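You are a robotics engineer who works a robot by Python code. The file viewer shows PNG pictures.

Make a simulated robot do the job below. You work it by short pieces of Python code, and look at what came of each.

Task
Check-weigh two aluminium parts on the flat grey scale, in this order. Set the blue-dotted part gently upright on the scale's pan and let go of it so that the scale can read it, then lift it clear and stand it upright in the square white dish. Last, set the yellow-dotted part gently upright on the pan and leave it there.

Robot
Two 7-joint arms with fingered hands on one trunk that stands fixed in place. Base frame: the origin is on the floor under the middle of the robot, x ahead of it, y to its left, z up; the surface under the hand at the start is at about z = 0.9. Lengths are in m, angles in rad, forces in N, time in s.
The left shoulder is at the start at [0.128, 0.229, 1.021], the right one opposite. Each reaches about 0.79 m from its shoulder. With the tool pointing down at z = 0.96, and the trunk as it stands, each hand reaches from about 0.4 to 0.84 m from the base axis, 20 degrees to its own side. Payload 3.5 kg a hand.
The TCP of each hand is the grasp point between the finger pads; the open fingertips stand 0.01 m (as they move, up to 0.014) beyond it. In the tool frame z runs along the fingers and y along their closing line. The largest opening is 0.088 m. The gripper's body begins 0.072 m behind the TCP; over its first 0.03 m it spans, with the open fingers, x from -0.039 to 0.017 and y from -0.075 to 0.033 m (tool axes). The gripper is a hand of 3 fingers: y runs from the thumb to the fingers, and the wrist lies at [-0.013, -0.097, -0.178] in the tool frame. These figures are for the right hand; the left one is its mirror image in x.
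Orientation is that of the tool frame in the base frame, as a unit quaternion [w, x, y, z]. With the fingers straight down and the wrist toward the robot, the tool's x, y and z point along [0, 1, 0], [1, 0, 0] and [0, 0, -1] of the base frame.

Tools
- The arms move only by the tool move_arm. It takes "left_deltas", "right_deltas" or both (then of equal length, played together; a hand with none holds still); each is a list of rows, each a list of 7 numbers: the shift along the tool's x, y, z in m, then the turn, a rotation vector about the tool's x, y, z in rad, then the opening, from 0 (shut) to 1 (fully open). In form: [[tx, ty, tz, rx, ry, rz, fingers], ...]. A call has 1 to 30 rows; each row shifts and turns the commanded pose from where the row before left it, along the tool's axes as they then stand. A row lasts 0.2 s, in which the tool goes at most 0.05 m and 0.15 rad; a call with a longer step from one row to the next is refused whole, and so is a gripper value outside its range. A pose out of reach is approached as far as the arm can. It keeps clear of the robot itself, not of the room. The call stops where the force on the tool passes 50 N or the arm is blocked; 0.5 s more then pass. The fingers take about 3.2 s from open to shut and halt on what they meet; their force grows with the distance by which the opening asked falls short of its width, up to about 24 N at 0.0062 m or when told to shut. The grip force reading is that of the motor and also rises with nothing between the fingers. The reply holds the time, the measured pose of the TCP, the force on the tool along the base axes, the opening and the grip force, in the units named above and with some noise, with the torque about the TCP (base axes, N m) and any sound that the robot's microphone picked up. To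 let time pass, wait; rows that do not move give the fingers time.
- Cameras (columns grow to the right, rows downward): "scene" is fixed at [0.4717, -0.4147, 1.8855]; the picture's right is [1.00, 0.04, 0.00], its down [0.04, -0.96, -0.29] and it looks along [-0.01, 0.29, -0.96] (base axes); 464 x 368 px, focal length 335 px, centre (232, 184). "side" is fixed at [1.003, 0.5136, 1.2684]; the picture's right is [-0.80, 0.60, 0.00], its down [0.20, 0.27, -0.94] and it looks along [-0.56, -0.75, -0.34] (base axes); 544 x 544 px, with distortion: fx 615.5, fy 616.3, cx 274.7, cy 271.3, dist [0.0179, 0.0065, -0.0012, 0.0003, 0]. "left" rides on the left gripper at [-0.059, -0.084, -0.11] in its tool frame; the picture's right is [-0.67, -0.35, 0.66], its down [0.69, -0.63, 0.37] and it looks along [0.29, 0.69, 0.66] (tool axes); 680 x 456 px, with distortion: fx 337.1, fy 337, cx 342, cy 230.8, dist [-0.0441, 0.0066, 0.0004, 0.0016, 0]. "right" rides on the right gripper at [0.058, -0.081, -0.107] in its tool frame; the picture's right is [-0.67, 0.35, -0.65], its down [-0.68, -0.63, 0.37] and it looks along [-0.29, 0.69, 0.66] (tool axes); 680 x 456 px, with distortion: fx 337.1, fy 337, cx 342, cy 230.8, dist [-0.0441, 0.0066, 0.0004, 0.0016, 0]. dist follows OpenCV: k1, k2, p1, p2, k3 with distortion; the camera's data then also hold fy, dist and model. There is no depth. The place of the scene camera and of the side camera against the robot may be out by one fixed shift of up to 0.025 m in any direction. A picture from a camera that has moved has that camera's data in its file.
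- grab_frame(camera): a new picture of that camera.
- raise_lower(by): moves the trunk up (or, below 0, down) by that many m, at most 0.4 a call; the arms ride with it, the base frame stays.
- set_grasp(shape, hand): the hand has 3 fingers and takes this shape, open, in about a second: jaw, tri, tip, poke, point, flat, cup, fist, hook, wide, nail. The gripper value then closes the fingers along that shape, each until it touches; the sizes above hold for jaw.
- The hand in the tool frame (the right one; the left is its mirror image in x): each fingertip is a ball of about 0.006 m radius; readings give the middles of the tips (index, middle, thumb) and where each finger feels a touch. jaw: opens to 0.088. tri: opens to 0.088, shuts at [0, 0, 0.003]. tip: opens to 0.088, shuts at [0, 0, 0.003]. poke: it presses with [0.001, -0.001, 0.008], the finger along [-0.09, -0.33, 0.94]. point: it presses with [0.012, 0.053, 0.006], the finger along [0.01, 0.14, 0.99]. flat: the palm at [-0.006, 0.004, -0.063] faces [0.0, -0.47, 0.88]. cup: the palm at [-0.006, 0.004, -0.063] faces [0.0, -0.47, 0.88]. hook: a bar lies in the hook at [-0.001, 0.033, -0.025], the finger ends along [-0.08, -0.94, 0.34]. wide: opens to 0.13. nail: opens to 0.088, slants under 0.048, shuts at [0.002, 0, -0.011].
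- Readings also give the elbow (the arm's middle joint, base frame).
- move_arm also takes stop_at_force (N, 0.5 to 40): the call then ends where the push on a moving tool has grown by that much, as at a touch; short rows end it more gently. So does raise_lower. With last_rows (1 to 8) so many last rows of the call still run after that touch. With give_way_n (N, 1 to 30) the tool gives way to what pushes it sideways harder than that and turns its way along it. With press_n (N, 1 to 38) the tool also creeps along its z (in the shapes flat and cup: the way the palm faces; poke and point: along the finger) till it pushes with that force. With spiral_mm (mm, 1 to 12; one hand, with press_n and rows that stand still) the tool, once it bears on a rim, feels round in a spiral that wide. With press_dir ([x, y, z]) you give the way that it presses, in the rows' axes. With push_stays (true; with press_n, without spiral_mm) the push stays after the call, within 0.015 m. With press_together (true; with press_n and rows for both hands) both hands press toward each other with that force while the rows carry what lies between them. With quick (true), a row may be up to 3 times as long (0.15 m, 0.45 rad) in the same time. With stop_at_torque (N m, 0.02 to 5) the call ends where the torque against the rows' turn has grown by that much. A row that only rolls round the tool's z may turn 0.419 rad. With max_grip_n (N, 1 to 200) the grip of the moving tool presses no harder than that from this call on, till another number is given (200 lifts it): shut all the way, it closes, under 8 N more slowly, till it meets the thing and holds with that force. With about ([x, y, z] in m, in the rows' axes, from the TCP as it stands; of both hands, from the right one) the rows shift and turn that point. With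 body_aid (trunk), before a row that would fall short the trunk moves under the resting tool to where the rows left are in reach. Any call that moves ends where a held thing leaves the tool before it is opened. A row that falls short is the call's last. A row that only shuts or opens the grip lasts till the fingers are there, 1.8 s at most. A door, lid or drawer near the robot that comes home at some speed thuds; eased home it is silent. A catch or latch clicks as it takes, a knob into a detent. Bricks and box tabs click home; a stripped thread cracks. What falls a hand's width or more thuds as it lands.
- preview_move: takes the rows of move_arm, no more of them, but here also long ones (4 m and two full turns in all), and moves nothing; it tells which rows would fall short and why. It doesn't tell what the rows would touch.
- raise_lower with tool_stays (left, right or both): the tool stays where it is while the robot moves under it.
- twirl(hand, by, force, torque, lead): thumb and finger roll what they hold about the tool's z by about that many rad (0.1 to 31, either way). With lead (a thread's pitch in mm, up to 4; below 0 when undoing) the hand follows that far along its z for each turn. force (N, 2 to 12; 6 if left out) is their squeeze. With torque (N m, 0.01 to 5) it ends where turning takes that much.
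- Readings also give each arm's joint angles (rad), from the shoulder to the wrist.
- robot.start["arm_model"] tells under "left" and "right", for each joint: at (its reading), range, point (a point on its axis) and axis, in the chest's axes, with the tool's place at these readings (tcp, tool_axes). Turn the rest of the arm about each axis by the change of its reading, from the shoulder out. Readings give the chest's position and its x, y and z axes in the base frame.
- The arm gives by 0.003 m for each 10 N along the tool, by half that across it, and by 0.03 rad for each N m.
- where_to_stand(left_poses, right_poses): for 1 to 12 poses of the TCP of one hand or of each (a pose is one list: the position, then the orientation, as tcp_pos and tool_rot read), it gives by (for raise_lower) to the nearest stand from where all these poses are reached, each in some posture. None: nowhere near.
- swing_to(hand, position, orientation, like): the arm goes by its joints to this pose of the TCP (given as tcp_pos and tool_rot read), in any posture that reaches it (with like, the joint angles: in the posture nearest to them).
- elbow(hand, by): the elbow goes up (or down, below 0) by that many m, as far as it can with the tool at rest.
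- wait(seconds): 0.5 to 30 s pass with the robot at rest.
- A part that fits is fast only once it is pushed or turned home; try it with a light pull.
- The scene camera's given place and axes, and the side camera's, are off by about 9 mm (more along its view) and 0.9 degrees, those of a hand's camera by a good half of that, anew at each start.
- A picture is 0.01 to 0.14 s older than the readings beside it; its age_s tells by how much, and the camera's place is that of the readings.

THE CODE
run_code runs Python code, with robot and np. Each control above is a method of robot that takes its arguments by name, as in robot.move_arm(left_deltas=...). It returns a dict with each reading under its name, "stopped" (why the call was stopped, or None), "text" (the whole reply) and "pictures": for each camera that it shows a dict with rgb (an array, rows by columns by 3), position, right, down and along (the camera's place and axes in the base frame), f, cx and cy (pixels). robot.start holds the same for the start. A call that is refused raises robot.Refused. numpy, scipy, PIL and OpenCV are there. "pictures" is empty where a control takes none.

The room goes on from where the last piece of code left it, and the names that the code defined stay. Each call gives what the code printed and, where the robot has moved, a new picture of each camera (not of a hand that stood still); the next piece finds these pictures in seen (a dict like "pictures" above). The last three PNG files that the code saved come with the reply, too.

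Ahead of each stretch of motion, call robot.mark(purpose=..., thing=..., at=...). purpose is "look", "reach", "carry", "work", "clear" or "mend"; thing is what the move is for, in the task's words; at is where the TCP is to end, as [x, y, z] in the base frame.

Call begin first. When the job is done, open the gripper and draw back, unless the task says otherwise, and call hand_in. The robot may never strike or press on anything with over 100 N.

Request:
begin()

```text
The code runs in /workdir/runs/start0.
clock: 0.0
left_tcp_pos: [0.4352, 0.0566, 1.1552]
left_tool_rot: [0.0, 0.707, 0.707, 0.0]
left_contact_force: [-0.6, 0.0, 0.1]
left_wrist_torque: [0.02, -0.03, 0.01]
left_gripper_width: 0.0878
left_grasp_force: 0.1
left_shape: jaw
left_fingertips: [[-0.0046, 0.049, 0.0021], [0.009, 0.0501, 0.0031], [-0.0007, -0.0507, 0.0011]]
left_joint angles: [2.813, 1.065, -1.431, 1.812, 2.58, -2.059, 2.051]
left_elbow: [0.2861, 0.3438, 1.2508]
right_tcp_pos: [0.378, -0.3338, 1.1352]
right_tool_rot: [0.0, 0.707, 0.707, -0.001]
right_contact_force: [-0.6, -0.2, 0.3]
right_wrist_torque: [0.02, 0.03, 0.02]
right_gripper_width: 0.0876
right_grasp_force: 0.1
right_shape: jaw
right_fingertips: [[0.0048, 0.049, 0.002], [-0.0085, 0.0509, 0.0028], [0.0, -0.0503, 0.0011]]
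right_joint angles: [1.204, 2.564, -0.234, 1.988, 2.829, -1.546, 0.846]
right_elbow: [0.0289, -0.4328, 1.1994]
trunk travel left (down, up): [-0.093, 0.362]
chest position: [0.0747, 0.0002, 1.0005]
chest axes: [[0.9407, 0.0006, -0.3391], [-0.0004, 1.0, 0.0008], [0.3391, -0.0006, 0.9407]]
at 0 s; pictures: scene, right, left, side
```

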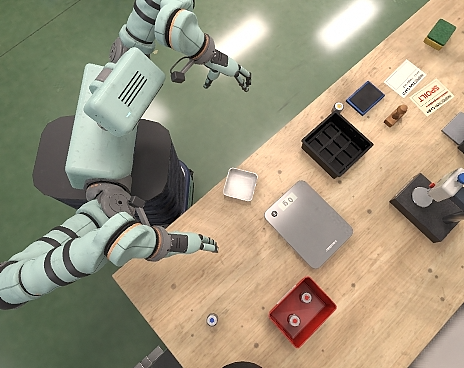

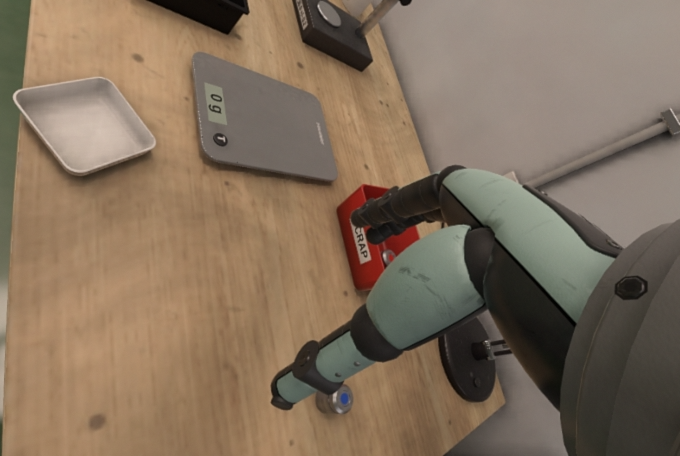

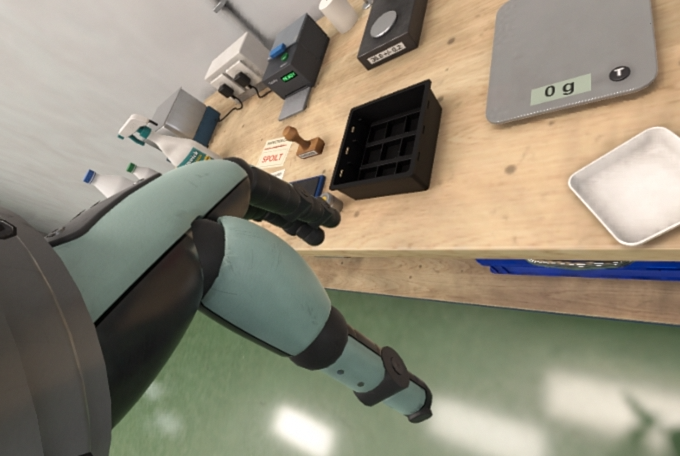

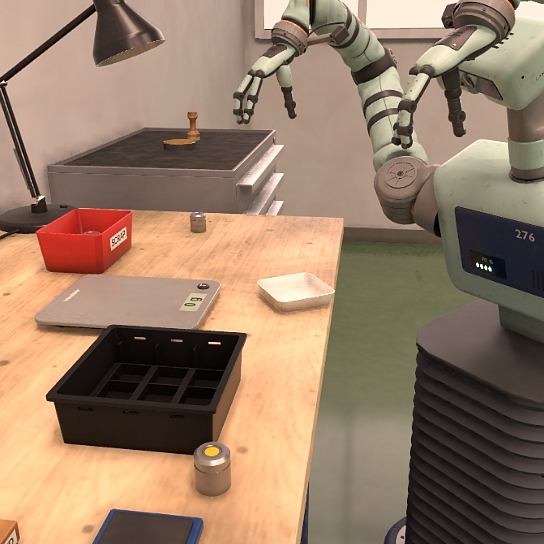

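```python
from PIL import Image
import cv2
print(robot.start.keys())
P=robot.start['pictures']
for k,v in P.items():
    print(k,{a:b for a,b in v.items() if a!='rgb'})
def up(pic,box,s,name):
    im=Image.fromarray(np.asarray(pic['rgb']).astype('uint8')).crop(box)
    im=im.resize((im.width*s,im.height*s),Image.BICUBIC); im.save(name)
up(P['scene'],(164,68,464,368),4,'a.png')
up(P['side'],(0,170,374,544),3,'b.png')
print(robot.start['arm_model'])
```

```text
dict_keys(['stopped', 'text', 'clock', 'left_tcp_pos', 'left_tool_rot', 'left_contact_force', 'left_wrist_torque', 'left_gripper_width', 'left_grasp_force', 'left_shape', 'left_fingertips', 'left_joint angles', 'left_elbow', 'right_tcp_pos', 'right_tool_rot', 'right_contact_force', 'right_wrist_torque', 'right_gripper_width', 'right_grasp_force', 'right_shape', 'right_fingertips', 'right_joint angles', 'right_elbow', 'trunk travel left (down, up)', 'chest position', 'chest axes', 'pictures', 'arm_model'])
scene {'position': array([ 0.4717, -0.4147,  1.8855]), 'right': array([0.9992, 0.0403, 0.    ]), 'down': array([ 0.0385, -0.9554, -0.2928]), 'along': array([-0.0118,  0.2926, -0.9562]), 'f': 334.7, 'cx': 232.0, 'cy': 184.0, 'age_s': 0.086}
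right {'position': array([ 0.2957, -0.2758,  1.2426]), 'right': array([ 0.3504, -0.6707,  0.6537]), 'down': array([-0.6306, -0.685 , -0.3649]), 'along': array([ 0.6925, -0.2843, -0.663 ]), 'f': 337.1, 'cx': 342.0, 'cy': 230.8, 'fy': 337.0, 'dist': array([-0.0441,  0.0066,  0.0004,  0.0016,  0.    ]), 'model': 'radial', 'age_s': 0.029}
left {'position': array([ 0.3509, -0.002 ,  1.2649]), 'right': array([-0.3478, -0.6709, -0.6549]), 'down': array([-0.6307,  0.6843, -0.366 ]), 'along': array([ 0.6938,  0.2858, -0.6611]), 'f': 337.1, 'cx': 342.0, 'cy': 230.8, 'fy': 337.0, 'dist': array([-0.0441,  0.0066,  0.0004,  0.0016,  0.    ]), 'model': 'radial', 'age_s': 0.035}
side {'position': array([1.003 , 0.5136, 1.2684]), 'right': array([-0.8021,  0.5972,  0.    ]), 'down': array([ 0.2046,  0.2749, -0.9395]), 'along': array([-0.561 , -0.7535, -0.3427]), 'f': 615.5, 'cx': 274.7, 'cy': 271.3, 'fy': 616.3, 'dist': array([ 0.0179,  0.0065, -0.0012,  0.0003,  0.    ]), 'model': 'radial', 'age_s': 0.096}
{'left': {'at': [2.8126, 1.0643, -1.43169, 1.81113, 2.57907, -2.05896, 2.04989], 'range': [[-1.15192, 2.96706], [-0.40143, 2.56563], [-2.56563, 2.56563], [0.03491, 2.51327], [-2.86234, 2.86234], [-2.86234, 2.86234], [-3.00197, 3.00197]], 'point': [[0.0365, 0.1738, 0.0002], [0.0429, 0.2298, 0.0372], [0.0637, 0.2713, 0.1147], [0.1149, 0.3426, 0.3085], [0.1248, 0.2605, 0.3572], [0.1308, 0.0717, 0.4029], [0.1769, 0.0717, 0.3729]], 'axis': [[0.0007, -0.9556, -0.2948], [-0.9474, -0.095, 0.3057], [-0.2306, -0.4598, -0.8576], [0.969, -0.0284, -0.2454], [-0.0311, 0.9715, -0.235], [-0.8385, 0.398, -0.3722], [-0.8383, 0.0005, 0.5452]], 'slides': [False, False, False, False, False, False, False], 'tcp': [0.2826, 0.0588, 0.2688], 'tool_axes': [[-0.0006, 1.0, -0.0019], [0.9399, 0.0012, 0.3414], [0.3414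, -0.0016, -0.9399]]}, 'right': {'at': [1.20445, 2.56337, -0.23387, 1.98758, 2.829, -1.54601, 0.84648], 'range': [[-1.15192, 2.96706], [-0.40143, 2.56563], [-2.56563, 2.56563], [0.03491, 2.51327], [-2.86234, 2.86234], [-2.86234, 2.86234], [-3.00197, 3.00197]], 'point': [[0.0364, -0.1722, 0.0005], [0.055, -0.2358, 0.0128], [0.001, -0.2961, 0.053], [-0.1102, -0.4336, 0.1713], [-0.055, -0.4161, 0.2478], [0.0831, -0.3443, 0.3642], [0.1292, -0.3443, 0.3343]], 'axis': [[-0.0012, -0.9551, 0.2962], [-0.3554, -0.2765, -0.8929], [-0.5978, -0.6671, 0.4445], [-0.6167, 0.737, 0.2768], [0.7104, 0.3694, 0.5991], [0.7731, -0.5732, 0.2716], [0.8383, -0.0003, -0.5452]], 'slides': [False, False, False, False, False, False, False], 'tcp': [0.2348, -0.3317, 0.2302], 'tool_axes': [[-0.0004, 1.0, -0.0011], [0.9399, 0.0007, 0.3414], [0.3414, -0.0009, -0.9399]]}}
at 0 s; pictures: a.png, b.png
```

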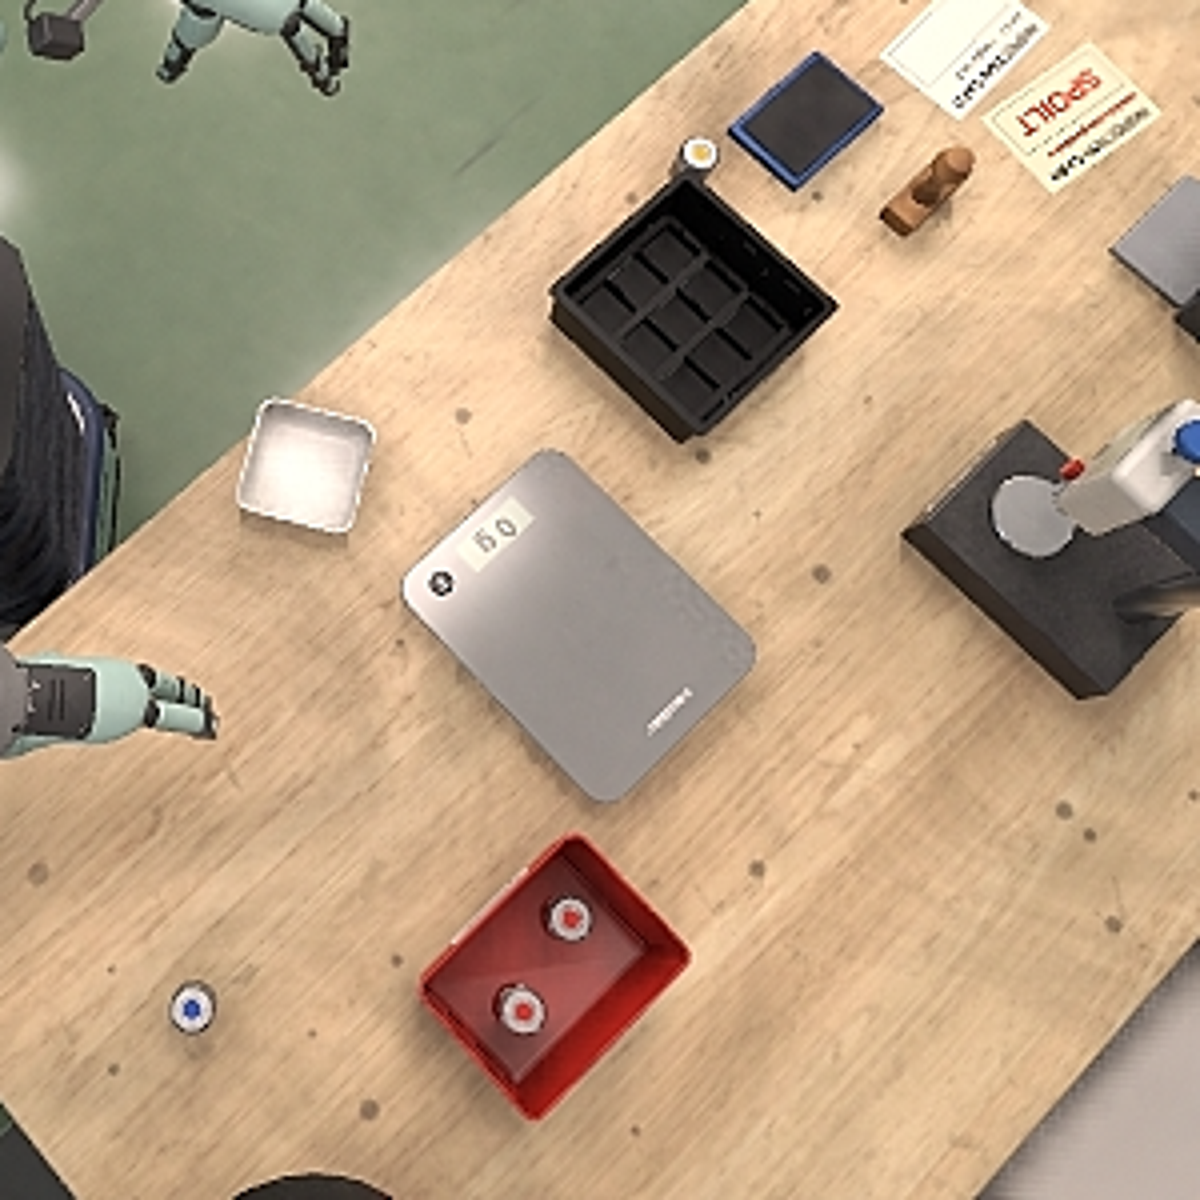

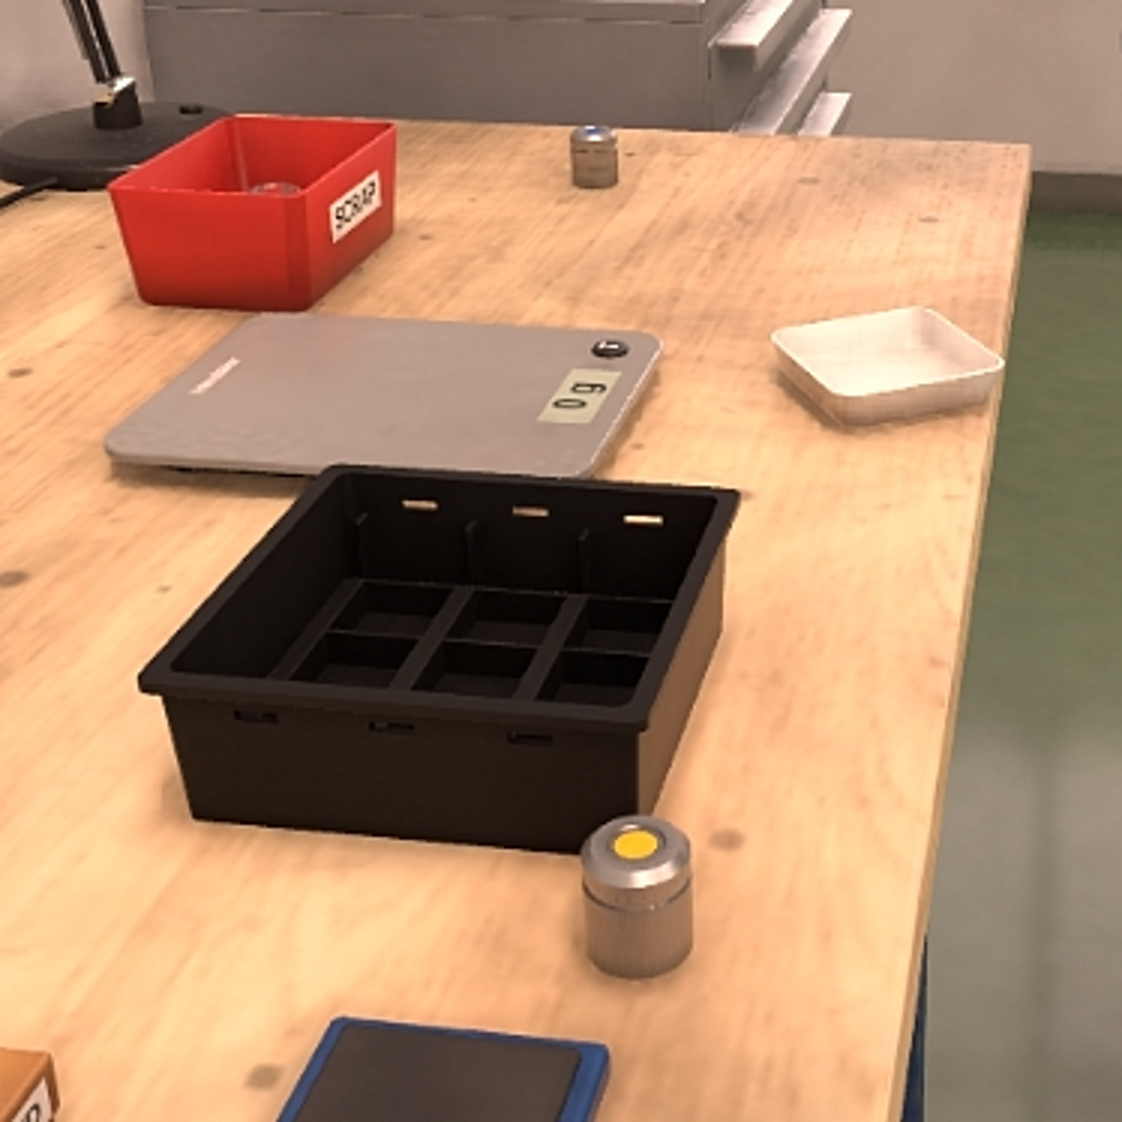

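```python
from scipy.spatial.transform import Rotation as Rot
def KD(c):
    K=np.array([[c['f'],0,c['cx']],[0,c.get('fy',c['f']),c['cy']],[0,0,1.]]); D=np.asarray(c.get('dist',np.zeros(5)),float)
    return K,D
def Rc(c): return np.array([c['right'],c['down'],c['along']],float).T
def ray(c,uv):
    K,D=KD(c); n=cv2.undistortPoints(np.array([[uv]],float),K,D)[0,0]
    d=Rc(c)@np.array([n[0],n[1],1]); return np.array(c['position'],float),d/np.linalg.norm(d)
def proj(c,p):
    K,D=KD(c); q=(np.atleast_2d(p)-c['position'])@Rc(c)
    return cv2.projectPoints(q.astype(float),np.zeros(3),np.zeros(3),K,D)[0][:,0].squeeze()
def onz(c,uv,z):
    o,d=ray(c,uv); return o+d*(z-o[2])/d[2]
def tri(obs):
    A=np.zeros((3,3));b=np.zeros(3)
    for c,uv in obs:
        o,d=ray(c,uv);M=np.eye(3)-np.outer(d,d);A+=M;b+=M@o
    p=np.linalg.solve(A,b)
    return p,[np.round(proj(c,p)-uv,1) for c,uv in obs]
np.set_printoptions(precision=4,suppress=True)
def upg(pic,box,s,name,step=10,marks=()):
    from PIL import ImageDraw
    im=Image.fromarray(np.asarray(pic['rgb']).astype('uint8')).crop(box)
    im=im.resize((im.width*s,im.height*s),Image.BICUBIC); d=ImageDraw.Draw(im)
    for x in range(-(-box[0]//step)*step,box[2],step):
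        X=(x-box[0]+.5)*s; d.line([X,0,X,8],fill=(0,255,255)); d.text((X+2,8),str(x),fill=(0,255,255))
    for y in range(-(-box[1]//step)*step,box[3],step):
        Y=(y-box[1]+.5)*s; d.line([0,Y,8,Y],fill=(0,255,255)); d.text((10,Y-4),str(y),fill=(0,255,255))
    for m in marks:
        X=(m[0]-box[0]+.5)*s;Y=(m[1]-box[1]+.5)*s; d.ellipse([X-2,Y-2,X+2,Y+2],fill=(0,255,0))
    im.save(name)
upg(P['right'],(0,0,400,300),3,'a.png',20)
upg(P['left'],(280,0,680,300),3,'b.png',20)
upg(P['right'],(280,350,400,450),9,'c.png',10)
print(tri([(P['scene'],(211.6,319.8)),(P['side'],(197.3,213)),(P['right'],(344.3,398))]))
print(tri([(P['scene'],(339,106)),(P['side'],(211.2,451.2))]))
print('T',tri([(P['scene'],(274,213.5)),(P['side'],(203,285.5)),(P['right'],(220,139.5)),(P['left'],(619.5,73))]))
print('T',tri([(P['right'],(220,139.5)),(P['left'],(619.5,73))]))
print('T',tri([(P['scene'],(274,213.5)),(P['side'],(203,285.5))]))
```

```text
(array([ 0.4268, -0.4973,  0.9613]), [array([ 1.6, -0.4]), array([4.2, 2.7]), array([8.3, 1.2])])
(array([0.7871, 0.1389, 0.953 ]), [array([0.6, 0.3]), array([ 2.5, -0.1])])
T (array([ 0.5841, -0.2118,  0.9329]), [array([-0.4,  1.4]), array([5. , 6.5]), array([-2.3, -5.8]), array([  3.3, -13.1])])
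T (array([ 0.5947, -0.2139,  0.9114]), [array([-2.8,  1.6]), array([-2.1, -3.2])])
T (array([ 0.5873, -0.212 ,  0.9439]), [array([1.2, 0.7]), array([ 2.7, -0.1])])
at 0 s; pictures: a.png, b.png, c.png
```

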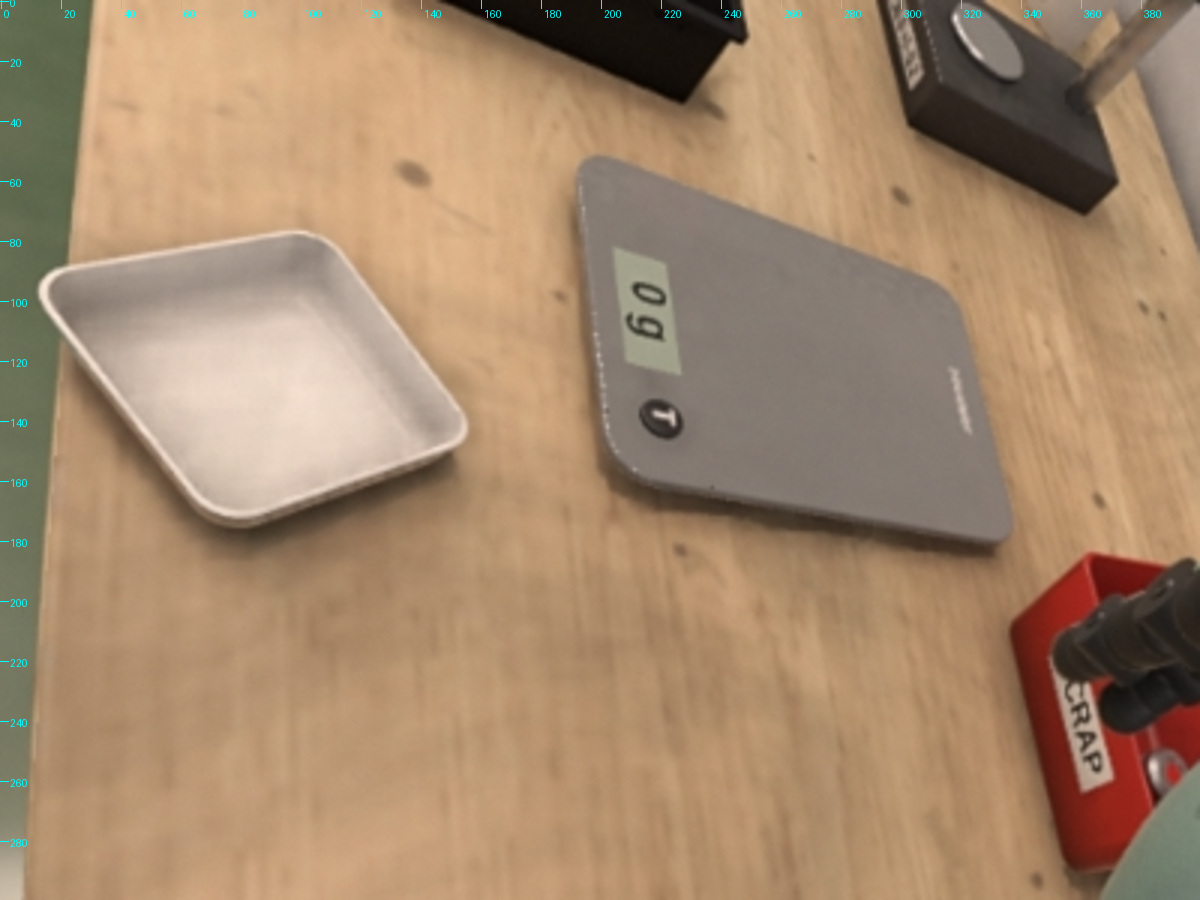

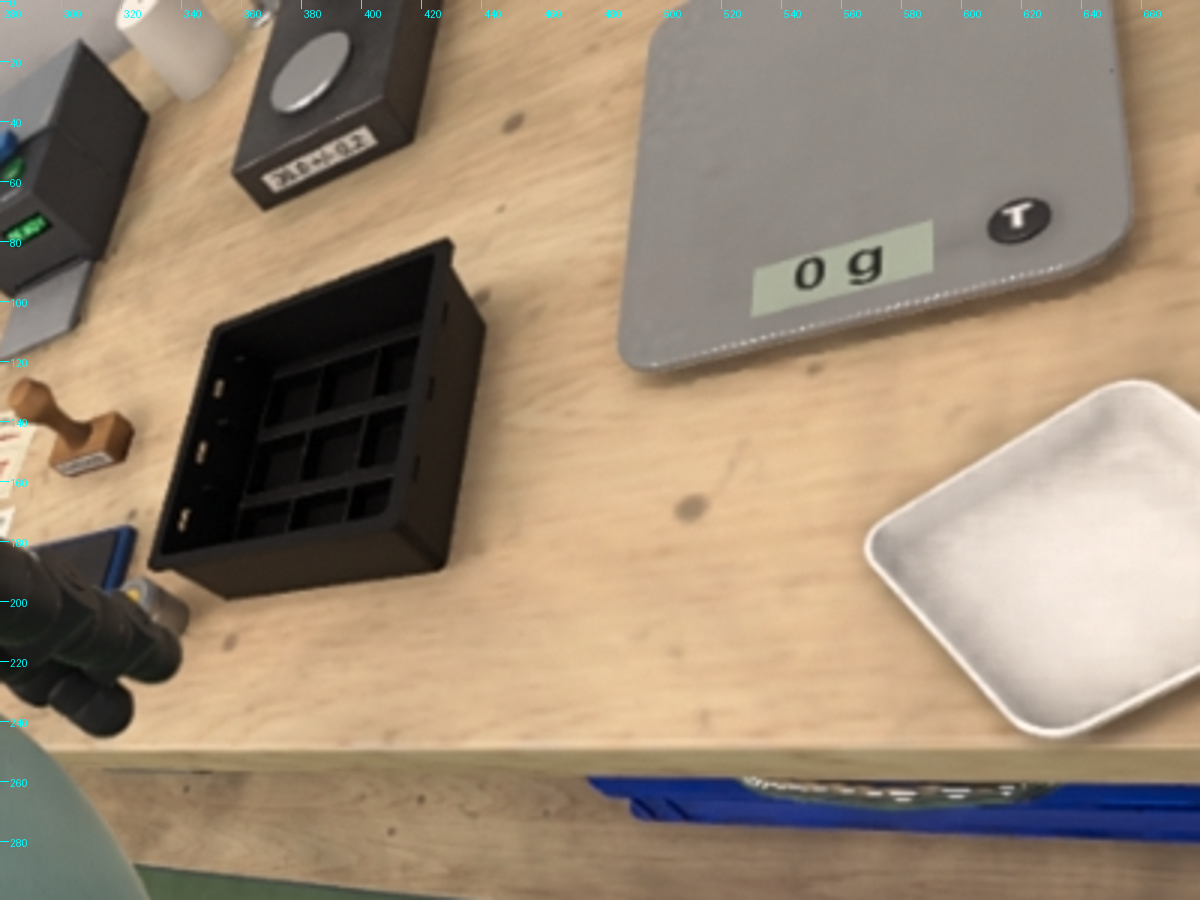

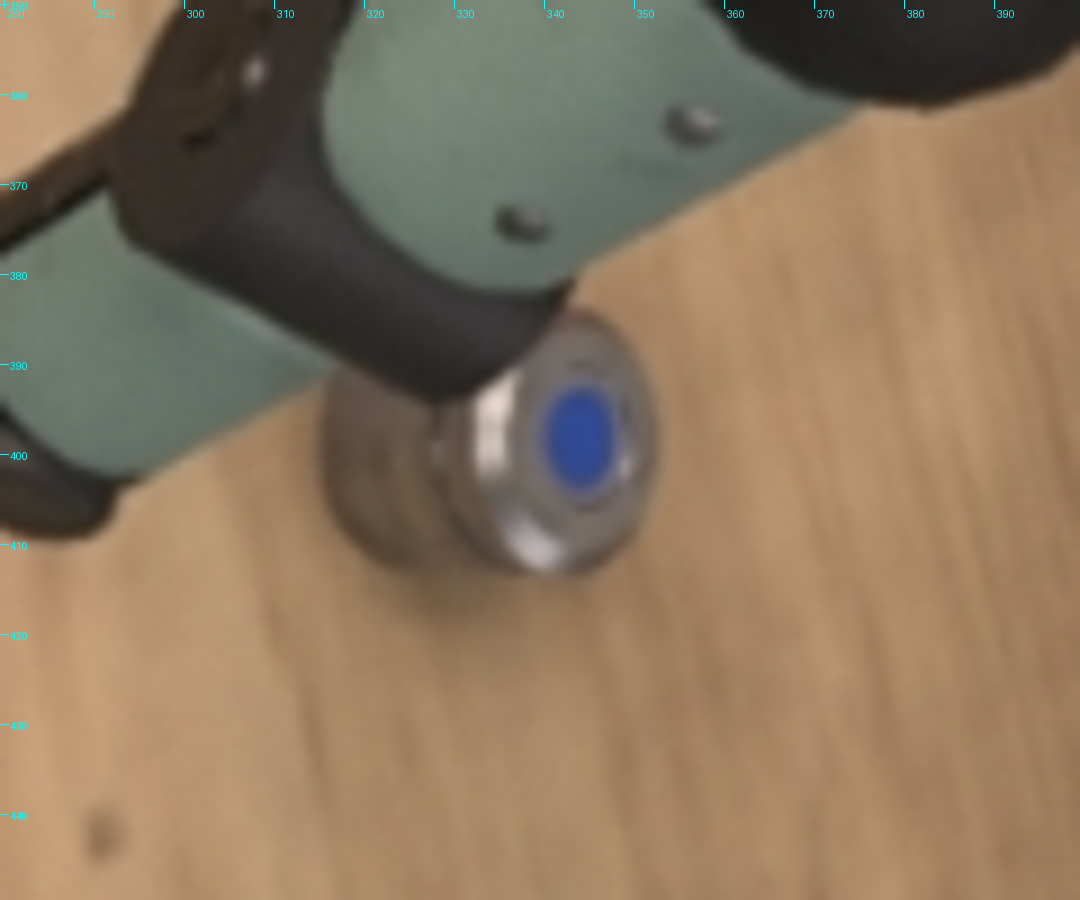

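```python
from scipy.optimize import least_squares
def S(x,y): return ('scene',(164+x/4-.5,68+y/4-.5))
def D(x,y): return ('side',(x/3-.5,170+y/3-.5))
def R_(x,y): return ('right',(x/3-.5,y/3-.5))
def L_(x,y): return ('left',(280+x/3-.5,y/3-.5))
pts={
'T':[S(441,583),D(609,347),R_(661,418),L_(1019,220)],
'k1':[S(463,415),R_(413,173),L_(691,508)],
'k2':[S(702,456),R_(715,110),L_(482,297)],
'k3':[S(821,573),R_(901,195),L_(513,123),D(10,578)],
'k4':[S(757,869),R_(1098,499),D(18,373)],
'k5':[S(396,960),R_(1037,880),D(427,237)],
'k6':[S(400,643),R_(681,550)],
'k7':[S(38,874),('right',(97,422)),D(808,181)],
'k8':[D(726,839),L_(230,641)],
'k9':[S(816,196),D(263,1076),L_(132,515)],
'k10':[R_(560,296),L_(814,369)],
'k11':[S(113,1070),('right',(291,442.5))],
'd1':[R_(613,247),L_(752,317),D(591,425),S(512,497)],
'd2':[R_(665,259),L_(753,269),D(537,420),S(534,519)],
'd3':[R_(681,375),L_(933,220),D(574,369),S(476,572)],
'd4':[R_(625,362),L_(933,272),D(622,372),S(455,549)],
'blue':[S(192,1009),D(592,130),('right',(344,398))],
'yellow':[S(702,154),D(635,844),L_(131,596)],
'tb':[R_(684,102),L_(486,322),S(683,441)],
't1':[L_(449,239),R_(747,39),D(328,466)],
't2':[D(646,720),L_(150,565),S(683,174)],
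't3':[D(139,680),L_(214,326),S(838,305)],
't4':[D(740,491),S(551,292)],
}
del pts['k11']
views={k:dict(P[k],cam=k) for k in P}
cams=['scene','side','right','left']
def adj(c,x,sh):
    Rm=Rc(c); c2=dict(c)
    c2['position']=np.array(c['position'])+Rm@x[:3]+(sh if c['cam'] in('scene','side') else 0)
    R2=Rm@Rot.from_rotvec(x[3:6]).as_matrix()
    c2['right'],c2['down'],c2['along']=R2.T
    return c2
def BA(extra=None,verbose=True):
    global CX,SH,ZT,ZS,PT
    names=list(pts)
    x0=np.concatenate([np.zeros(27),[0.9,0.915]]+[tri([(views[v],uv) for v,uv in pts[n]])[0] for n in names])
    def res(x):
        r=[];cx=x[:24].reshape(4,6);sh=x[24:27]
        for i in range(4):
            sp,sr=(0.006,0.009) if i<2 else (0.003,0.005)
            r+=list(cx[i,:3]/np.array([sp,sp,sp*1.5]))+list(cx[i,3:]/sr)
        r+=list(sh/0.012); r.append((x[27]-.9)/0.02)
        V={k:adj(v,cx[cams.index(v['cam'])],sh) for k,v in views.items()}
        for j,n in enumerate(names):
            p=x[29+3*j:32+3*j]
            for v,uv in pts[n]: r+=list((proj(V[v],p)-uv)/0.7)
            if n[0]=='k': r.append((p[2]-x[27])/0.0003)
            if n[0]=='d': r.append((p[2]-x[28])/0.0003)
        if extra: r+=extra(x,V,{n:x[29+3*j:32+3*j] for j,n in enumerate(names)})
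        return np.array(r)
    s=least_squares(res,x0,loss='soft_l1',f_scale=2,x_scale=0.01)
    x=s.x;CX=x[:24].reshape(4,6);SH=x[24:27];ZT,ZS=x[27:29]
    PT={n:x[29+3*j:32+3*j] for j,n in enumerate(names)}
    sd=np.sqrt(np.diag(np.linalg.inv(s.jac.T@s.jac)))
    if verbose:
        print(s.cost,'\n',CX,SH,ZT,ZS,sd[27])
        for j,n in enumerate(names): print(n,PT[n],sd[29+3*j:32+3*j],[np.round(proj(cal(views[v]),PT[n])-uv,1).tolist() for v,uv in pts[n]])
def cal(c,cam=None):
    if cam: c=dict(c,cam=cam)
    return adj(c,CX[cams.index(c['cam'])],SH)
BA()
```

```text
258.4629335819768 
 [[ 0.0002  0.0006  0.0012 -0.0018  0.0035 -0.004 ]
 [-0.0001  0.0023  0.0008 -0.0132  0.0059  0.0049]
 [-0.0009  0.0007 -0.004   0.0011 -0.0084  0.001 ]
 [-0.0006 -0.0018  0.0016  0.0025 -0.0005 -0.0029]] [ 0.002  -0.0006 -0.0132] 0.8993131158118521 0.9162652489571174 0.004163447853138709
T [ 0.5907 -0.21    0.9173] [0.0037 0.0028 0.0041] [[0.0, 0.5], [0.1, 0.2], [-0.1, -0.3], [0.1, -0.1]]
k1 [ 0.6074 -0.0746  0.8993] [0.0038 0.0028 0.0042] [[-0.5, 0.6], [-0.1, -0.6], [0.1, -0.3]]
k2 [ 0.7905 -0.0973  0.8993] [0.005  0.003  0.0042] [[-0.1, -0.1], [0.1, 0.3], [-0.2, 0.2]]
k3 [ 0.8757 -0.1839  0.8993] [0.0055 0.0032 0.0042] [[0.3, -0.3], [0.1, 0.2], [0.0, -0.1], [0.2, 0.2]]
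k4 [ 0.816  -0.3961  0.8993] [0.0052 0.0038 0.0042] [[0.7, -0.6], [0.5, 0.2], [0.3, -0.0]]
k5 [ 0.5645 -0.4681  0.8993] [0.0038 0.004  0.0042] [[0.2, -0.0], [-0.5, 0.2], [-0.4, -0.3]]
k6 [ 0.5628 -0.2525  0.8993] [0.0037 0.0029 0.0042] [[-0.1, 0.6], [-0.1, -0.2]]
k7 [ 0.305  -0.3184  0.8994] [0.0031 0.003  0.0042] [[0.0, -38.2], [1.0, 0.3], [37.2, 11.6]]
k8 [0.7458 0.1182 0.8992] [0.0046 0.0035 0.0042] [[0.3, -0.1], [-0.4, -0.6]]
k9 [0.8951 0.1271 0.8994] [0.0056 0.0037 0.0042] [[0.3, 0.2], [0.4, 0.4], [0.4, -0.9]]
k10 [ 0.6164 -0.1427  0.8992] [0.0038 0.0028 0.0042] [[-0.2, -0.6], [0.3, -0.4]]
d1 [ 0.642  -0.1418  0.9162] [0.004  0.0028 0.0041] [[-0.4, -0.3], [0.1, 0.2], [-0.8, -0.7], [-0.3, 0.2]]
d2 [ 0.6593 -0.1578  0.9164] [0.0041 0.0028 0.0041] [[-0.1, 0.8], [-0.2, 0.6], [-0.3, 0.1], [0.2, 0.1]]
d3 [ 0.6164 -0.2005  0.9163] [0.0038 0.0028 0.0041] [[-0.5, -0.1], [0.0, 0.1], [-0.5, -0.3], [0.1, 0.5]]
d4 [ 0.5999 -0.1838  0.9162] [0.0037 0.0028 0.0041] [[-0.2, -0.5], [0.1, -0.1], [-0.2, -0.4], [-0.3, 0.4]]
blue [ 0.429  -0.5019  0.9354] [0.0034 0.0044 0.0043] [[0.2, 0.0], [-0.3, -0.3], [-0.3, 0.1]]
yellow [0.7919 0.1423 0.9328] [0.0049 0.0037 0.004 ] [[-0.1, -0.0], [-0.0, 0.0], [-0.0, 0.0]]
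tb [ 0.7742 -0.0879  0.9002] [0.0051 0.003  0.0046] [[0.2, 0.1], [-0.5, 0.1], [-0.8, 0.5]]
t1 [ 0.7769 -0.0981  0.9512] [0.0047 0.0029 0.0039] [[-0.4, -0.3], [0.4, 0.2], [0.5, 0.3]]
t2 [0.7716 0.1161 0.9511] [0.0048 0.0035 0.0039] [[-0.3, -0.2], [0.5, 0.8], [0.3, -0.8]]
t3 [0.8815 0.0077 0.9522] [0.0054 0.0033 0.004 ] [[-0.1, -0.2], [0.1, 0.4], [0.2, 0.1]]
t4 [0.6659 0.0108 0.9507] [0.0043 0.0034 0.0041] [[-0.2, 0.0], [-0.5, -0.3]]
at 0 s; pictures: none, as the robot has not moved
```

```python
pts['k7']=[S(38,874),D(808,181)]
pts['k12']=[('right',(97,422)),D(929,219)]
print(tri([(views[v],uv) for v,uv in pts['k12']]))
BA(verbose=False); print(CX,SH,ZT,ZS,PT['blue'],PT['yellow'])
V={k:cal(v) for k,v in views.items()}
for n in ['k7','k12']: print([proj(V[v],PT[n])-uv for v,uv in pts[n]])
def T(*o): return tri([(V[v],uv) for v,uv in o])
# dish rim corners
print(T(S(268,402),R_(42,283),L_(1050,737),D(1003,366)))
print(T(S(374,425),R_(315,234),L_(868,546),D(840,396)))
print(T(S(346,530),R_(466,436),L_(1135,381),D(772,333)))
print(T(S(240,503),R_(222,523),D(920,307)))
# scale corners
for c in [(547,440),(766,655),(607,812),(394,588)]: print(onz(V['scene'],S(*c)[1],ZS))
# part size
for n,a,b in [('yellow',D(583,880),D(693,880)),('blue',D(571,155),D(618,155))]:
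    c=V['side']; print(n,np.linalg.norm(ray(c,a[1])[1]-ray(c,b[1])[1])*np.linalg.norm(PT[n]-[0,0,.01]-c['position']))
for c in [(730,131),(817,53),(884,108),(796,188)]: print('pad',onz(V['scene'],S(*c)[1],ZT+.012))
print('stamp',T(S(958,160),L_(28,398)))
upg(P['side'],(180,425,245,505),12,'a.png',10)
```

```text
(array([ 0.3077, -0.3161,  0.9306]), [array([-1.9,  0.6]), array([-0.6, -0.1])])
[[ 0.0012  0.0009 -0.0026 -0.0047  0.0019 -0.0084]
 [ 0.0013  0.0037  0.0025 -0.0114  0.0016  0.0011]
 [-0.0012 -0.0001 -0.006  -0.0054 -0.0042 -0.0005]
 [ 0.0003 -0.0022  0.0019  0.0024  0.0025 -0.0051]] [ 0.0016 -0.0011 -0.0133] 0.8976708095880801 0.9152737207846386 [ 0.4291 -0.5073  0.9332] [0.7909 0.1405 0.9315]
[array([-0.026 , -0.0019]), array([-0.0145,  0.0386])]
[array([-0.1289,  0.0281]), array([-0.4003,  0.0755])]
(array([ 0.4564, -0.0799,  0.9175]), [array([-0.5,  0.2]), array([-0.4,  0.3]), array([-2.7, -0.9]), array([-0.1, -0. ])])
(array([ 0.5378, -0.0956,  0.9173]), [array([-0.3,  0.6]), array([ 0.5, -0.2]), array([-2.2, -1.1]), array([1.6, 0.4])])
(array([ 0.5195, -0.1775,  0.9178]), [array([-0.2,  0.4]), array([ 0.2, -1.1]), array([-0.6, -0. ]), array([0.4, 0.3])])
(array([ 0.4395, -0.1608,  0.9178]), [array([-0.6,  0.4]), array([ 1.1, -2.3]), array([0.3, 0.6])])
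[ 0.6692 -0.0983  0.9153]
[ 0.8248 -0.2532  0.9153]
[ 0.7079 -0.3682  0.9153]
[ 0.5565 -0.2172  0.9153]
yellow 0.030380939502450507
blue 0.03032386558861195
pad [0.8224 0.176  0.9097]
pad [0.8984 0.2531 0.9097]
pad [0.9498 0.2037 0.9097]
pad [0.8729 0.1267 0.9097]
stamp (array([0.9738, 0.1231, 0.9669]), [array([-0.1,  0.4]), array([-0.6,  0.2])])
at 0 s; pictures: a.png
```

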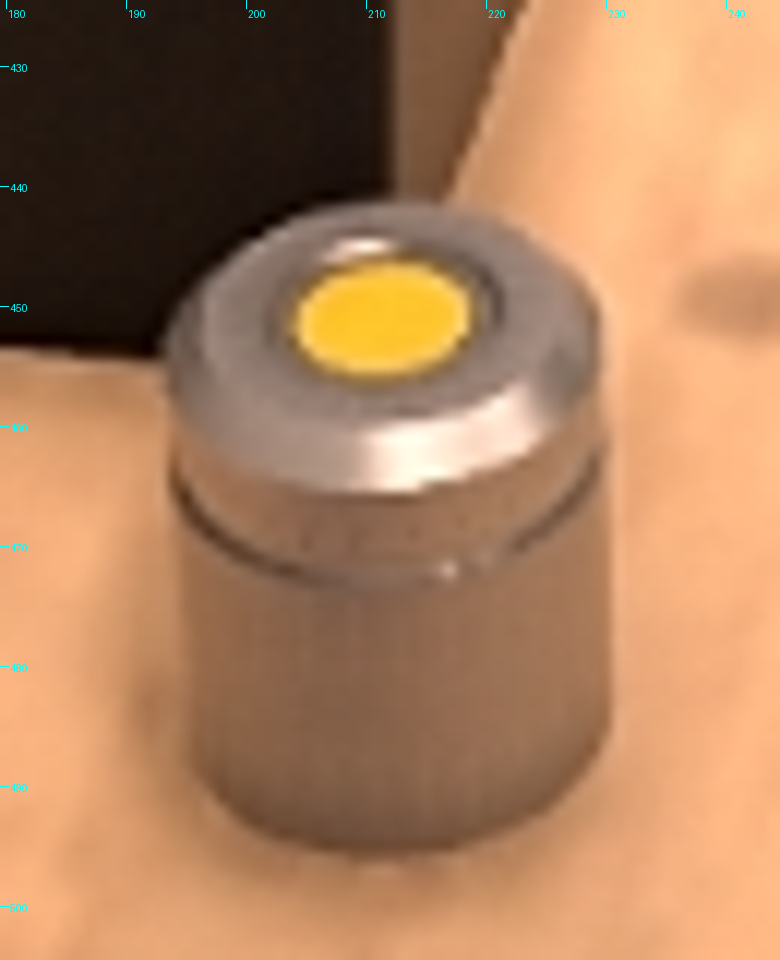

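```python
R0=np.array([[0,1,0],[1,0,0],[0,0,-1.]]).T
def ori(yaw,pitch=0,roll=0):
    # yaw about base z; pitch about tool x; roll about tool y (deg)
    return Rot.from_euler('z',yaw,degrees=True).as_matrix()@R0@Rot.from_euler('x',pitch,degrees=True).as_matrix()@Rot.from_euler('y',roll,degrees=True).as_matrix()
def q_of(Rm):
    q=Rot.from_matrix(Rm).as_quat(); return [q[3],q[0],q[1],q[2]]
def R_of(q): return Rot.from_quat([q[1],q[2],q[3],q[0]]).as_matrix()
def pose(p,Rm): return [float(a) for a in list(p)+q_of(Rm)]
B=np.array([0.429,-0.505,0.918]);Y=np.array([0.791,0.141,0.918]);PAN=np.array([0.69,-0.234,0.935]);DISH=np.array([0.488,-0.128,0.921])
for yaw in (-60,-45,-30,-15,0):
    for nm,p in (('Y',Y),('PAN',PAN)):
        r=robot.where_to_stand(left_poses=[pose(p,ori(yaw)),pose(p+[0,0,.07],ori(yaw))]); print('L',yaw,nm,r['text'])
for yaw in (-30,0,20,40):
    for nm,p in (('B',B),('PAN',PAN),('DISH',DISH)):
        r=robot.where_to_stand(right_poses=[pose(p,ori(yaw)),pose(p+[0,0,.07],ori(yaw))]); print('R',yaw,nm,r['text'])
```

```text
L -60 Y by: None
L -60 PAN by: None
L -45 Y by: None
L -45 PAN by: None
L -30 Y by: None
L -30 PAN by: None
L -15 Y by: None
L -15 PAN by: None
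L 0 Y by: None
L 0 PAN by: None
R -30 B by: 0.0
R -30 PAN by: 0.0
R -30 DISH by: 0.0
R 0 B by: 0.0
R 0 PAN by: 0.0
R 0 DISH by: 0.0
R 20 B by: 0.0
R 20 PAN by: 0.0
R 20 DISH by: 0.0
R 40 B by: 0.0
R 40 PAN by: 0.0
R 40 DISH by: 0.0
at 0 s; pictures: scene, side
```

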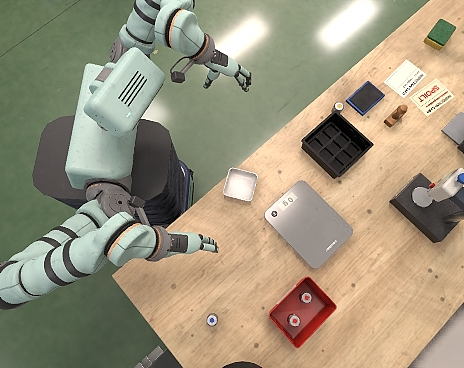

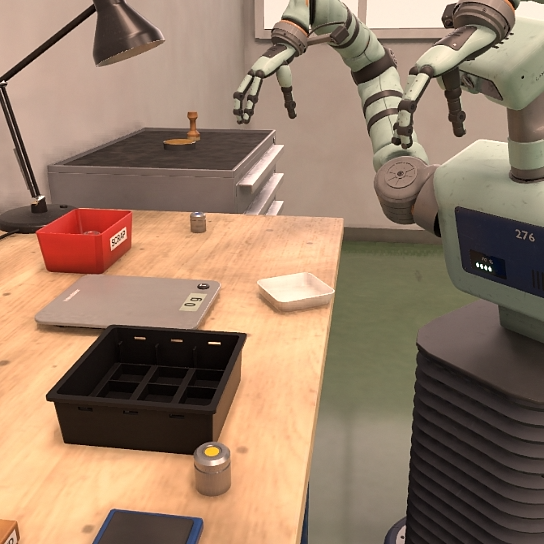

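```python
AM=robot.start['arm_model']; st=robot.start
CP=np.array(st['chest position']); CA=np.array(st['chest axes']).T
def fk(h,q,full=False,cp=None,ca=None):
    cp=CP if cp is None else cp; ca=CA if ca is None else ca
    m=AM[h]; Rm=np.eye(3); t=np.zeros(3); js=[];ax=[]
    for i in range(7):
        a=np.array(m['axis'][i]);a/=np.linalg.norm(a);p=np.array(m['point'][i])
        js.append(cp+ca@(Rm@p+t)); ax.append(ca@Rm@a)
        Ri=cv2.Rodrigues(a*(q[i]-m['at'][i]))[0]
        t=t+Rm@(p-Ri@p); Rm=Rm@Ri
    p=cp+ca@(Rm@np.array(m['tcp'])+t); Rt=ca@Rm@np.array(m['tool_axes']).T
    return (p,Rt,np.array(js),np.array(ax)) if full else (p,Rt)
for h in ('left','right'):
    p,Rt,js,ax=fk(h,st[h+'_joint angles'],True); print(p,st[h+'_tcp_pos']); print(js)
def ik(h,p,Rm,q0,margin=0.03,it=150):
    lo,hi=np.array(AM[h]['range']).T; lo=lo+margin;hi=hi-margin
    q=np.clip(np.array(q0,float),lo,hi)
    for _ in range(it):
        pp,Rt,js,ax=fk(h,q,True)
        e=np.r_[p-pp,0.2*cv2.Rodrigues(Rm@Rt.T)[0].ravel()]
        if np.linalg.norm(e)<2e-4: break
        J=np.vstack([np.cross(ax,pp-js).T,0.2*ax.T]); 
        for k in range(3):
            dq=J.T@np.linalg.solve(J@J.T+2e-4*np.eye(6),e)
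            bad=((q<=lo+1e-9)&(dq<0))|((q>=hi-1e-9)&(dq>0))
            if not bad.any(): break
            J[:,bad]=0
        dq*=min(1,0.2/max(1e-9,np.abs(dq).max())); q=np.clip(q+dq,lo,hi)
    return q,np.linalg.norm(e)
qL=np.array(st['left_joint angles']);qR=np.array(st['right_joint angles'])
for pitch in (0,10,20,30):
  for roll in (-20,0,20):
    out=[]
    for yaw in (-60,-45,-30,-15,0,15):
        out.append('%d: %.3f/%.3f'%(yaw,ik('left',Y,ori(yaw,pitch,roll),qL)[1],ik('left',PAN,ori(yaw,pitch,roll),qL)[1]))
    print(pitch,roll,out, ori(0,pitch,roll)[:,2])
```

```text
[0.4312 0.059  1.1577] [0.4352, 0.0566, 1.1552]
[[0.109  0.174  0.9885]
 [0.1276 0.23   1.0211]
 [0.1734 0.2715 1.087 ]
 [0.2871 0.3429 1.252 ]
 [0.3129 0.2607 1.2945]
 [0.3339 0.0719 1.3353]
 [0.3671 0.0719 1.2915]]
[ 0.3737 -0.3316  1.137 ] [0.378, -0.3338, 1.1352]
[[ 0.1092 -0.172   0.9885]
 [ 0.1309 -0.2356  0.9937]
 [ 0.0937 -0.2959  1.0498]
 [ 0.0292 -0.4334  1.1988]
 [ 0.1071 -0.4159  1.252 ]
 [ 0.2766 -0.3442  1.3145]
 [ 0.3098 -0.3442  1.2708]]
0 -20 ['-60: 0.063/0.065', '-45: 0.041/0.044', '-30: 0.018/0.030', '-15: 0.000/0.020', '0: 0.000/0.018', '15: 0.000/0.022'] [ 0.     -0.342  -0.9397]
0 0 ['-60: 0.027/0.047', '-45: 0.011/0.039', '-30: 0.000/0.036', '-15: 0.000/0.040', '0: 0.000/0.048', '15: 0.000/0.059'] [ 0.  0. -1.]
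0 20 ['-60: 0.000/0.028', '-45: 0.000/0.035', '-30: 0.000/0.045', '-15: 0.000/0.058', '0: 0.000/0.076', '15: 0.010/0.096'] [ 0.      0.342  -0.9397]
10 -20 ['-60: 0.074/0.086', '-45: 0.058/0.068', '-30: 0.038/0.053', '-15: 0.020/0.043', '0: 0.004/0.037', '15: 0.000/0.034'] [-0.1632 -0.342  -0.9254]
10 0 ['-60: 0.040/0.070', '-45: 0.030/0.060', '-30: 0.021/0.060', '-15: 0.015/0.062', '0: 0.012/0.067', '15: 0.013/0.074'] [-0.1736  0.     -0.9848]
10 20 ['-60: 0.001/0.051', '-45: 0.000/0.056', '-30: 0.001/0.067', '-15: 0.008/0.080', '0: 0.018/0.094', '15: 0.031/0.109'] [-0.1632  0.342  -0.9254]
20 -20 ['-60: 0.089/0.106', '-45: 0.073/0.090', '-30: 0.060/0.078', '-15: 0.044/0.066', '0: 0.029/0.056', '15: 0.017/0.051'] [-0.3214 -0.342  -0.883 ]
20 0 ['-60: 0.055/0.093', '-45: 0.049/0.089', '-30: 0.044/0.087', '-15: 0.040/0.086', '0: 0.037/0.087', '15: 0.036/0.089'] [-0.342   0.     -0.9397]
20 20 ['-60: 0.017/0.074', '-45: 0.020/0.082', '-30: 0.025/0.092', '-15: 0.033/0.102', '0: 0.042/0.113', '15: 0.052/0.123'] [-0.3214  0.342  -0.883 ]
30 -20 ['-60: 0.104/0.128', '-45: 0.093/0.116', '-30: 0.080/0.102', '-15: 0.068/0.088', '0: 0.054/0.075', '15: 0.040/0.066'] [-0.4698 -0.342  -0.8138]
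30 0 ['-60: 0.070/0.116', '-45: 0.069/0.114', '-30: 0.067/0.111', '-15: 0.065/0.109', '0: 0.062/0.106', '15: 0.061/0.104'] [-0.5    0.    -0.866]
30 20 ['-60: 0.033/0.096', '-45: 0.040/0.107', '-30: 0.049/0.115', '-15: 0.057/0.124', '0: 0.065/0.131', '15: 0.075/0.138'] [-0.4698  0.342  -0.8138]
at 0 s; pictures: none, as the robot has not moved
```

```python
for pitch in (0,-10,-15,-20,-25):
  for roll in (-40,-20,0,20,30,45):
    out=[]
    for yaw in (-105,-90,-75,-60,-45,-30,-15,0,15,30):
        out.append('%d: %2.0f/%2.0f'%(yaw,1e3*ik('left',Y,ori(yaw,pitch,roll),qL)[1],1e3*ik('left',PAN,ori(yaw,pitch,roll),qL)[1]))
    print(pitch,roll,' | '.join(out))
```

```text
0 -40 -105: 166/171 | -90: 154/141 | -75: 129/112 | -60: 100/82 | -45: 68/53 | -30: 37/25 | -15:  6/ 1 | 0:  0/ 0 | 15:  0/ 0 | 30:  0/ 0
0 -20 -105: 128/134 | -90: 109/109 | -75: 87/85 | -60: 63/65 | -45: 41/44 | -30: 18/30 | -15:  0/20 | 0:  0/18 | 15:  0/22 | 30:  0/33
0 0 -105: 80/91 | -90: 64/73 | -75: 45/58 | -60: 27/47 | -45: 11/39 | -30:  0/36 | -15:  0/40 | 0:  0/48 | 15:  0/59 | 30:  0/74
0 20 -105: 37/49 | -90: 18/36 | -75:  0/29 | -60:  0/28 | -45:  0/35 | -30:  0/45 | -15:  0/58 | 0:  0/76 | 15: 10/96 | 30: 29/116
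0 30 -105: 16/27 | -90:  0/17 | -75:  0/15 | -60:  0/21 | -45:  0/33 | -30:  0/50 | -15:  0/68 | 0:  0/90 | 15: 20/113 | 30: 42/136
0 45 -105:  0/ 0 | -90:  0/ 0 | -75:  0/ 0 | -60:  0/10 | -45:  0/32 | -30:  0/56 | -15:  0/81 | 0:  6/109 | 15: 34/138 | 30: 64/165
-10 -40 -105: 173/166 | -90: 148/132 | -75: 123/100 | -60: 92/68 | -45: 58/37 | -30: 24/ 6 | -15:  0/ 0 | 0:  0/ 0 | 15:  0/ 0 | 30:  0/ 0
-10 -20 -105: 126/126 | -90: 105/98 | -75: 81/72 | -60: 54/47 | -45: 27/24 | -30:  0/ 5 | -15:  0/ 0 | 0:  0/ 0 | 15:  0/10 | 30:  0/28
-10 0 -105: 88/84 | -90: 63/62 | -75: 38/41 | -60: 15/25 | -45:  0/15 | -30:  0/13 | -15:  0/19 | 0:  0/31 | 15:  0/48 | 30:  0/69
-10 20 -105: 43/41 | -90: 17/22 | -75:  0/ 9 | -60:  0/ 5 | -45:  0/11 | -30:  0/24 | -15:  0/41 | 0:  0/63 | 15:  0/87 | 30: 14/109
-10 30 -105: 21/18 | -90:  0/ 1 | -75:  0/ 0 | -60:  0/ 0 | -45:  0/11 | -30:  0/30 | -15:  0/53 | 0:  0/78 | 15:  3/103 | 30: 30/130
-10 45 -105:  0/ 0 | -90:  0/ 0 | -75:  0/ 0 | -60:  0/ 0 | -45:  0/14 | -30:  0/44 | -15:  0/80 | 0:  0/113 | 15: 21/129 | 30: 52/160
-15 -40 -105: 174/165 | -90: 153/129 | -75: 124/94 | -60: 90/61 | -45: 54/30 | -30: 18/ 0 | -15:  0/ 0 | 0:  0/ 0 | 15:  0/ 0 | 30:  0/ 0
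-15 -20 -105: 138/123 | -90: 111/95 | -75: 80/65 | -60: 50/38 | -45: 20/14 | -30:  0/ 0 | -15:  0/ 0 | 0:  0/ 0 | 15:  0/ 4 | 30:  0/24
-15 0 -105: 89/81 | -90: 63/56 | -75: 36/32 | -60:  9/14 | -45:  0/ 2 | -30:  0/ 0 | -15:  0/ 8 | 0:  0/24 | 15:  0/43 | 30:  0/66
-15 20 -105: 44/34 | -90: 17/15 | -75:  0/ 0 | -60:  0/ 0 | -45:  0/ 0 | -30:  0/13 | -15:  0/33 | 0:  0/56 | 15:  0/83 | 30:  6/111
-15 30 -105: 23/15 | -90:  0/ 0 | -75:  0/ 0 | -60:  0/ 0 | -45:  0/ 0 | -30:  0/20 | -15:  0/46 | 0:  0/77 | 15:  0/101 | 30: 24/127
-15 45 -105:  0/ 0 | -90:  0/ 0 | -75:  0/ 0 | -60:  0/ 0 | -45:  0/ 6 | -30:  0/35 | -15:  0/80 | 0:  0/112 | 15: 16/137 | 30: 47/158
-20 -40 -105: 184/165 | -90: 156/126 | -75: 121/91 | -60: 85/58 | -45: 51/24 | -30: 14/ 0 | -15:  0/ 0 | 0:  0/ 0 | 15:  0/ 0 | 30:  0/ 0
-20 -20 -105: 142/121 | -90: 112/90 | -75: 79/56 | -60: 46/30 | -45: 14/ 3 | -30:  0/ 0 | -15:  0/ 0 | 0:  0/ 0 | 15:  0/ 0 | 30:  0/24
-20 0 -105: 94/78 | -90: 63/50 | -75: 33/24 | -60:  3/ 3 | -45:  0/ 0 | -30:  0/ 0 | -15:  0/ 0 | 0:  0/16 | 15:  0/39 | 30:  0/65
-20 20 -105: 47/34 | -90: 17/ 9 | -75:  0/ 0 | -60:  0/ 0 | -45:  0/ 0 | -30:  0/ 3 | -15:  0/25 | 0:  0/51 | 15:  0/83 | 30:  0/113
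-20 30 -105: 26/12 | -90:  0/ 0 | -75:  0/ 0 | -60:  0/ 0 | -45:  0/ 0 | -30:  0/13 | -15:  0/39 | 0:  0/77 | 15:  0/108 | 30: 19/132
-20 45 -105:  0/ 0 | -90:  0/ 0 | -75:  0/ 0 | -60:  0/ 0 | -45:  0/ 0 | -30:  0/40 | -15:  0/75 | 0:  0/113 | 15: 11/144 | 30: 44/156
-25 -40 -105: 182/164 | -90: 148/125 | -75: 122/84 | -60: 86/52 | -45: 47/18 | -30:  9/ 0 | -15:  0/ 0 | 0:  0/ 0 | 15:  0/ 0 | 30:  0/ 0
-25 -20 -105: 138/119 | -90: 113/87 | -75: 78/54 | -60: 43/22 | -45:  9/ 0 | -30:  0/ 0 | -15:  0/ 0 | 0:  0/ 0 | 15:  0/ 0 | 30:  0/21
-25 0 -105: 97/75 | -90: 65/46 | -75: 32/18 | -60:  0/ 0 | -45:  0/ 0 | -30:  0/ 0 | -15:  0/ 0 | 0:  0/10 | 15:  0/35 | 30:  0/64
-25 20 -105: 51/31 | -90: 17/ 3 | -75:  0/ 0 | -60:  0/ 0 | -45:  0/ 0 | -30:  0/ 0 | -15:  0/19 | 0:  0/46 | 15:  0/84 | 30:  0/117
-25 30 -105: 28/ 8 | -90:  0/ 0 | -75:  0/ 0 | -60:  0/ 0 | -45:  0/ 0 | -30:  0/ 4 | -15:  0/34 | 0:  0/72 | 15:  0/111 | 30: 14/141
-25 45 -105:  0/ 0 | -90:  0/ 0 | -75:  0/ 0 | -60:  0/ 0 | -45:  0/ 0 | -30:  0/54 | -15:  0/68 | 0:  0/115 | 15:  6/147 | 30: 41/176
at 0 s; pictures: none, as the robot has not moved
```

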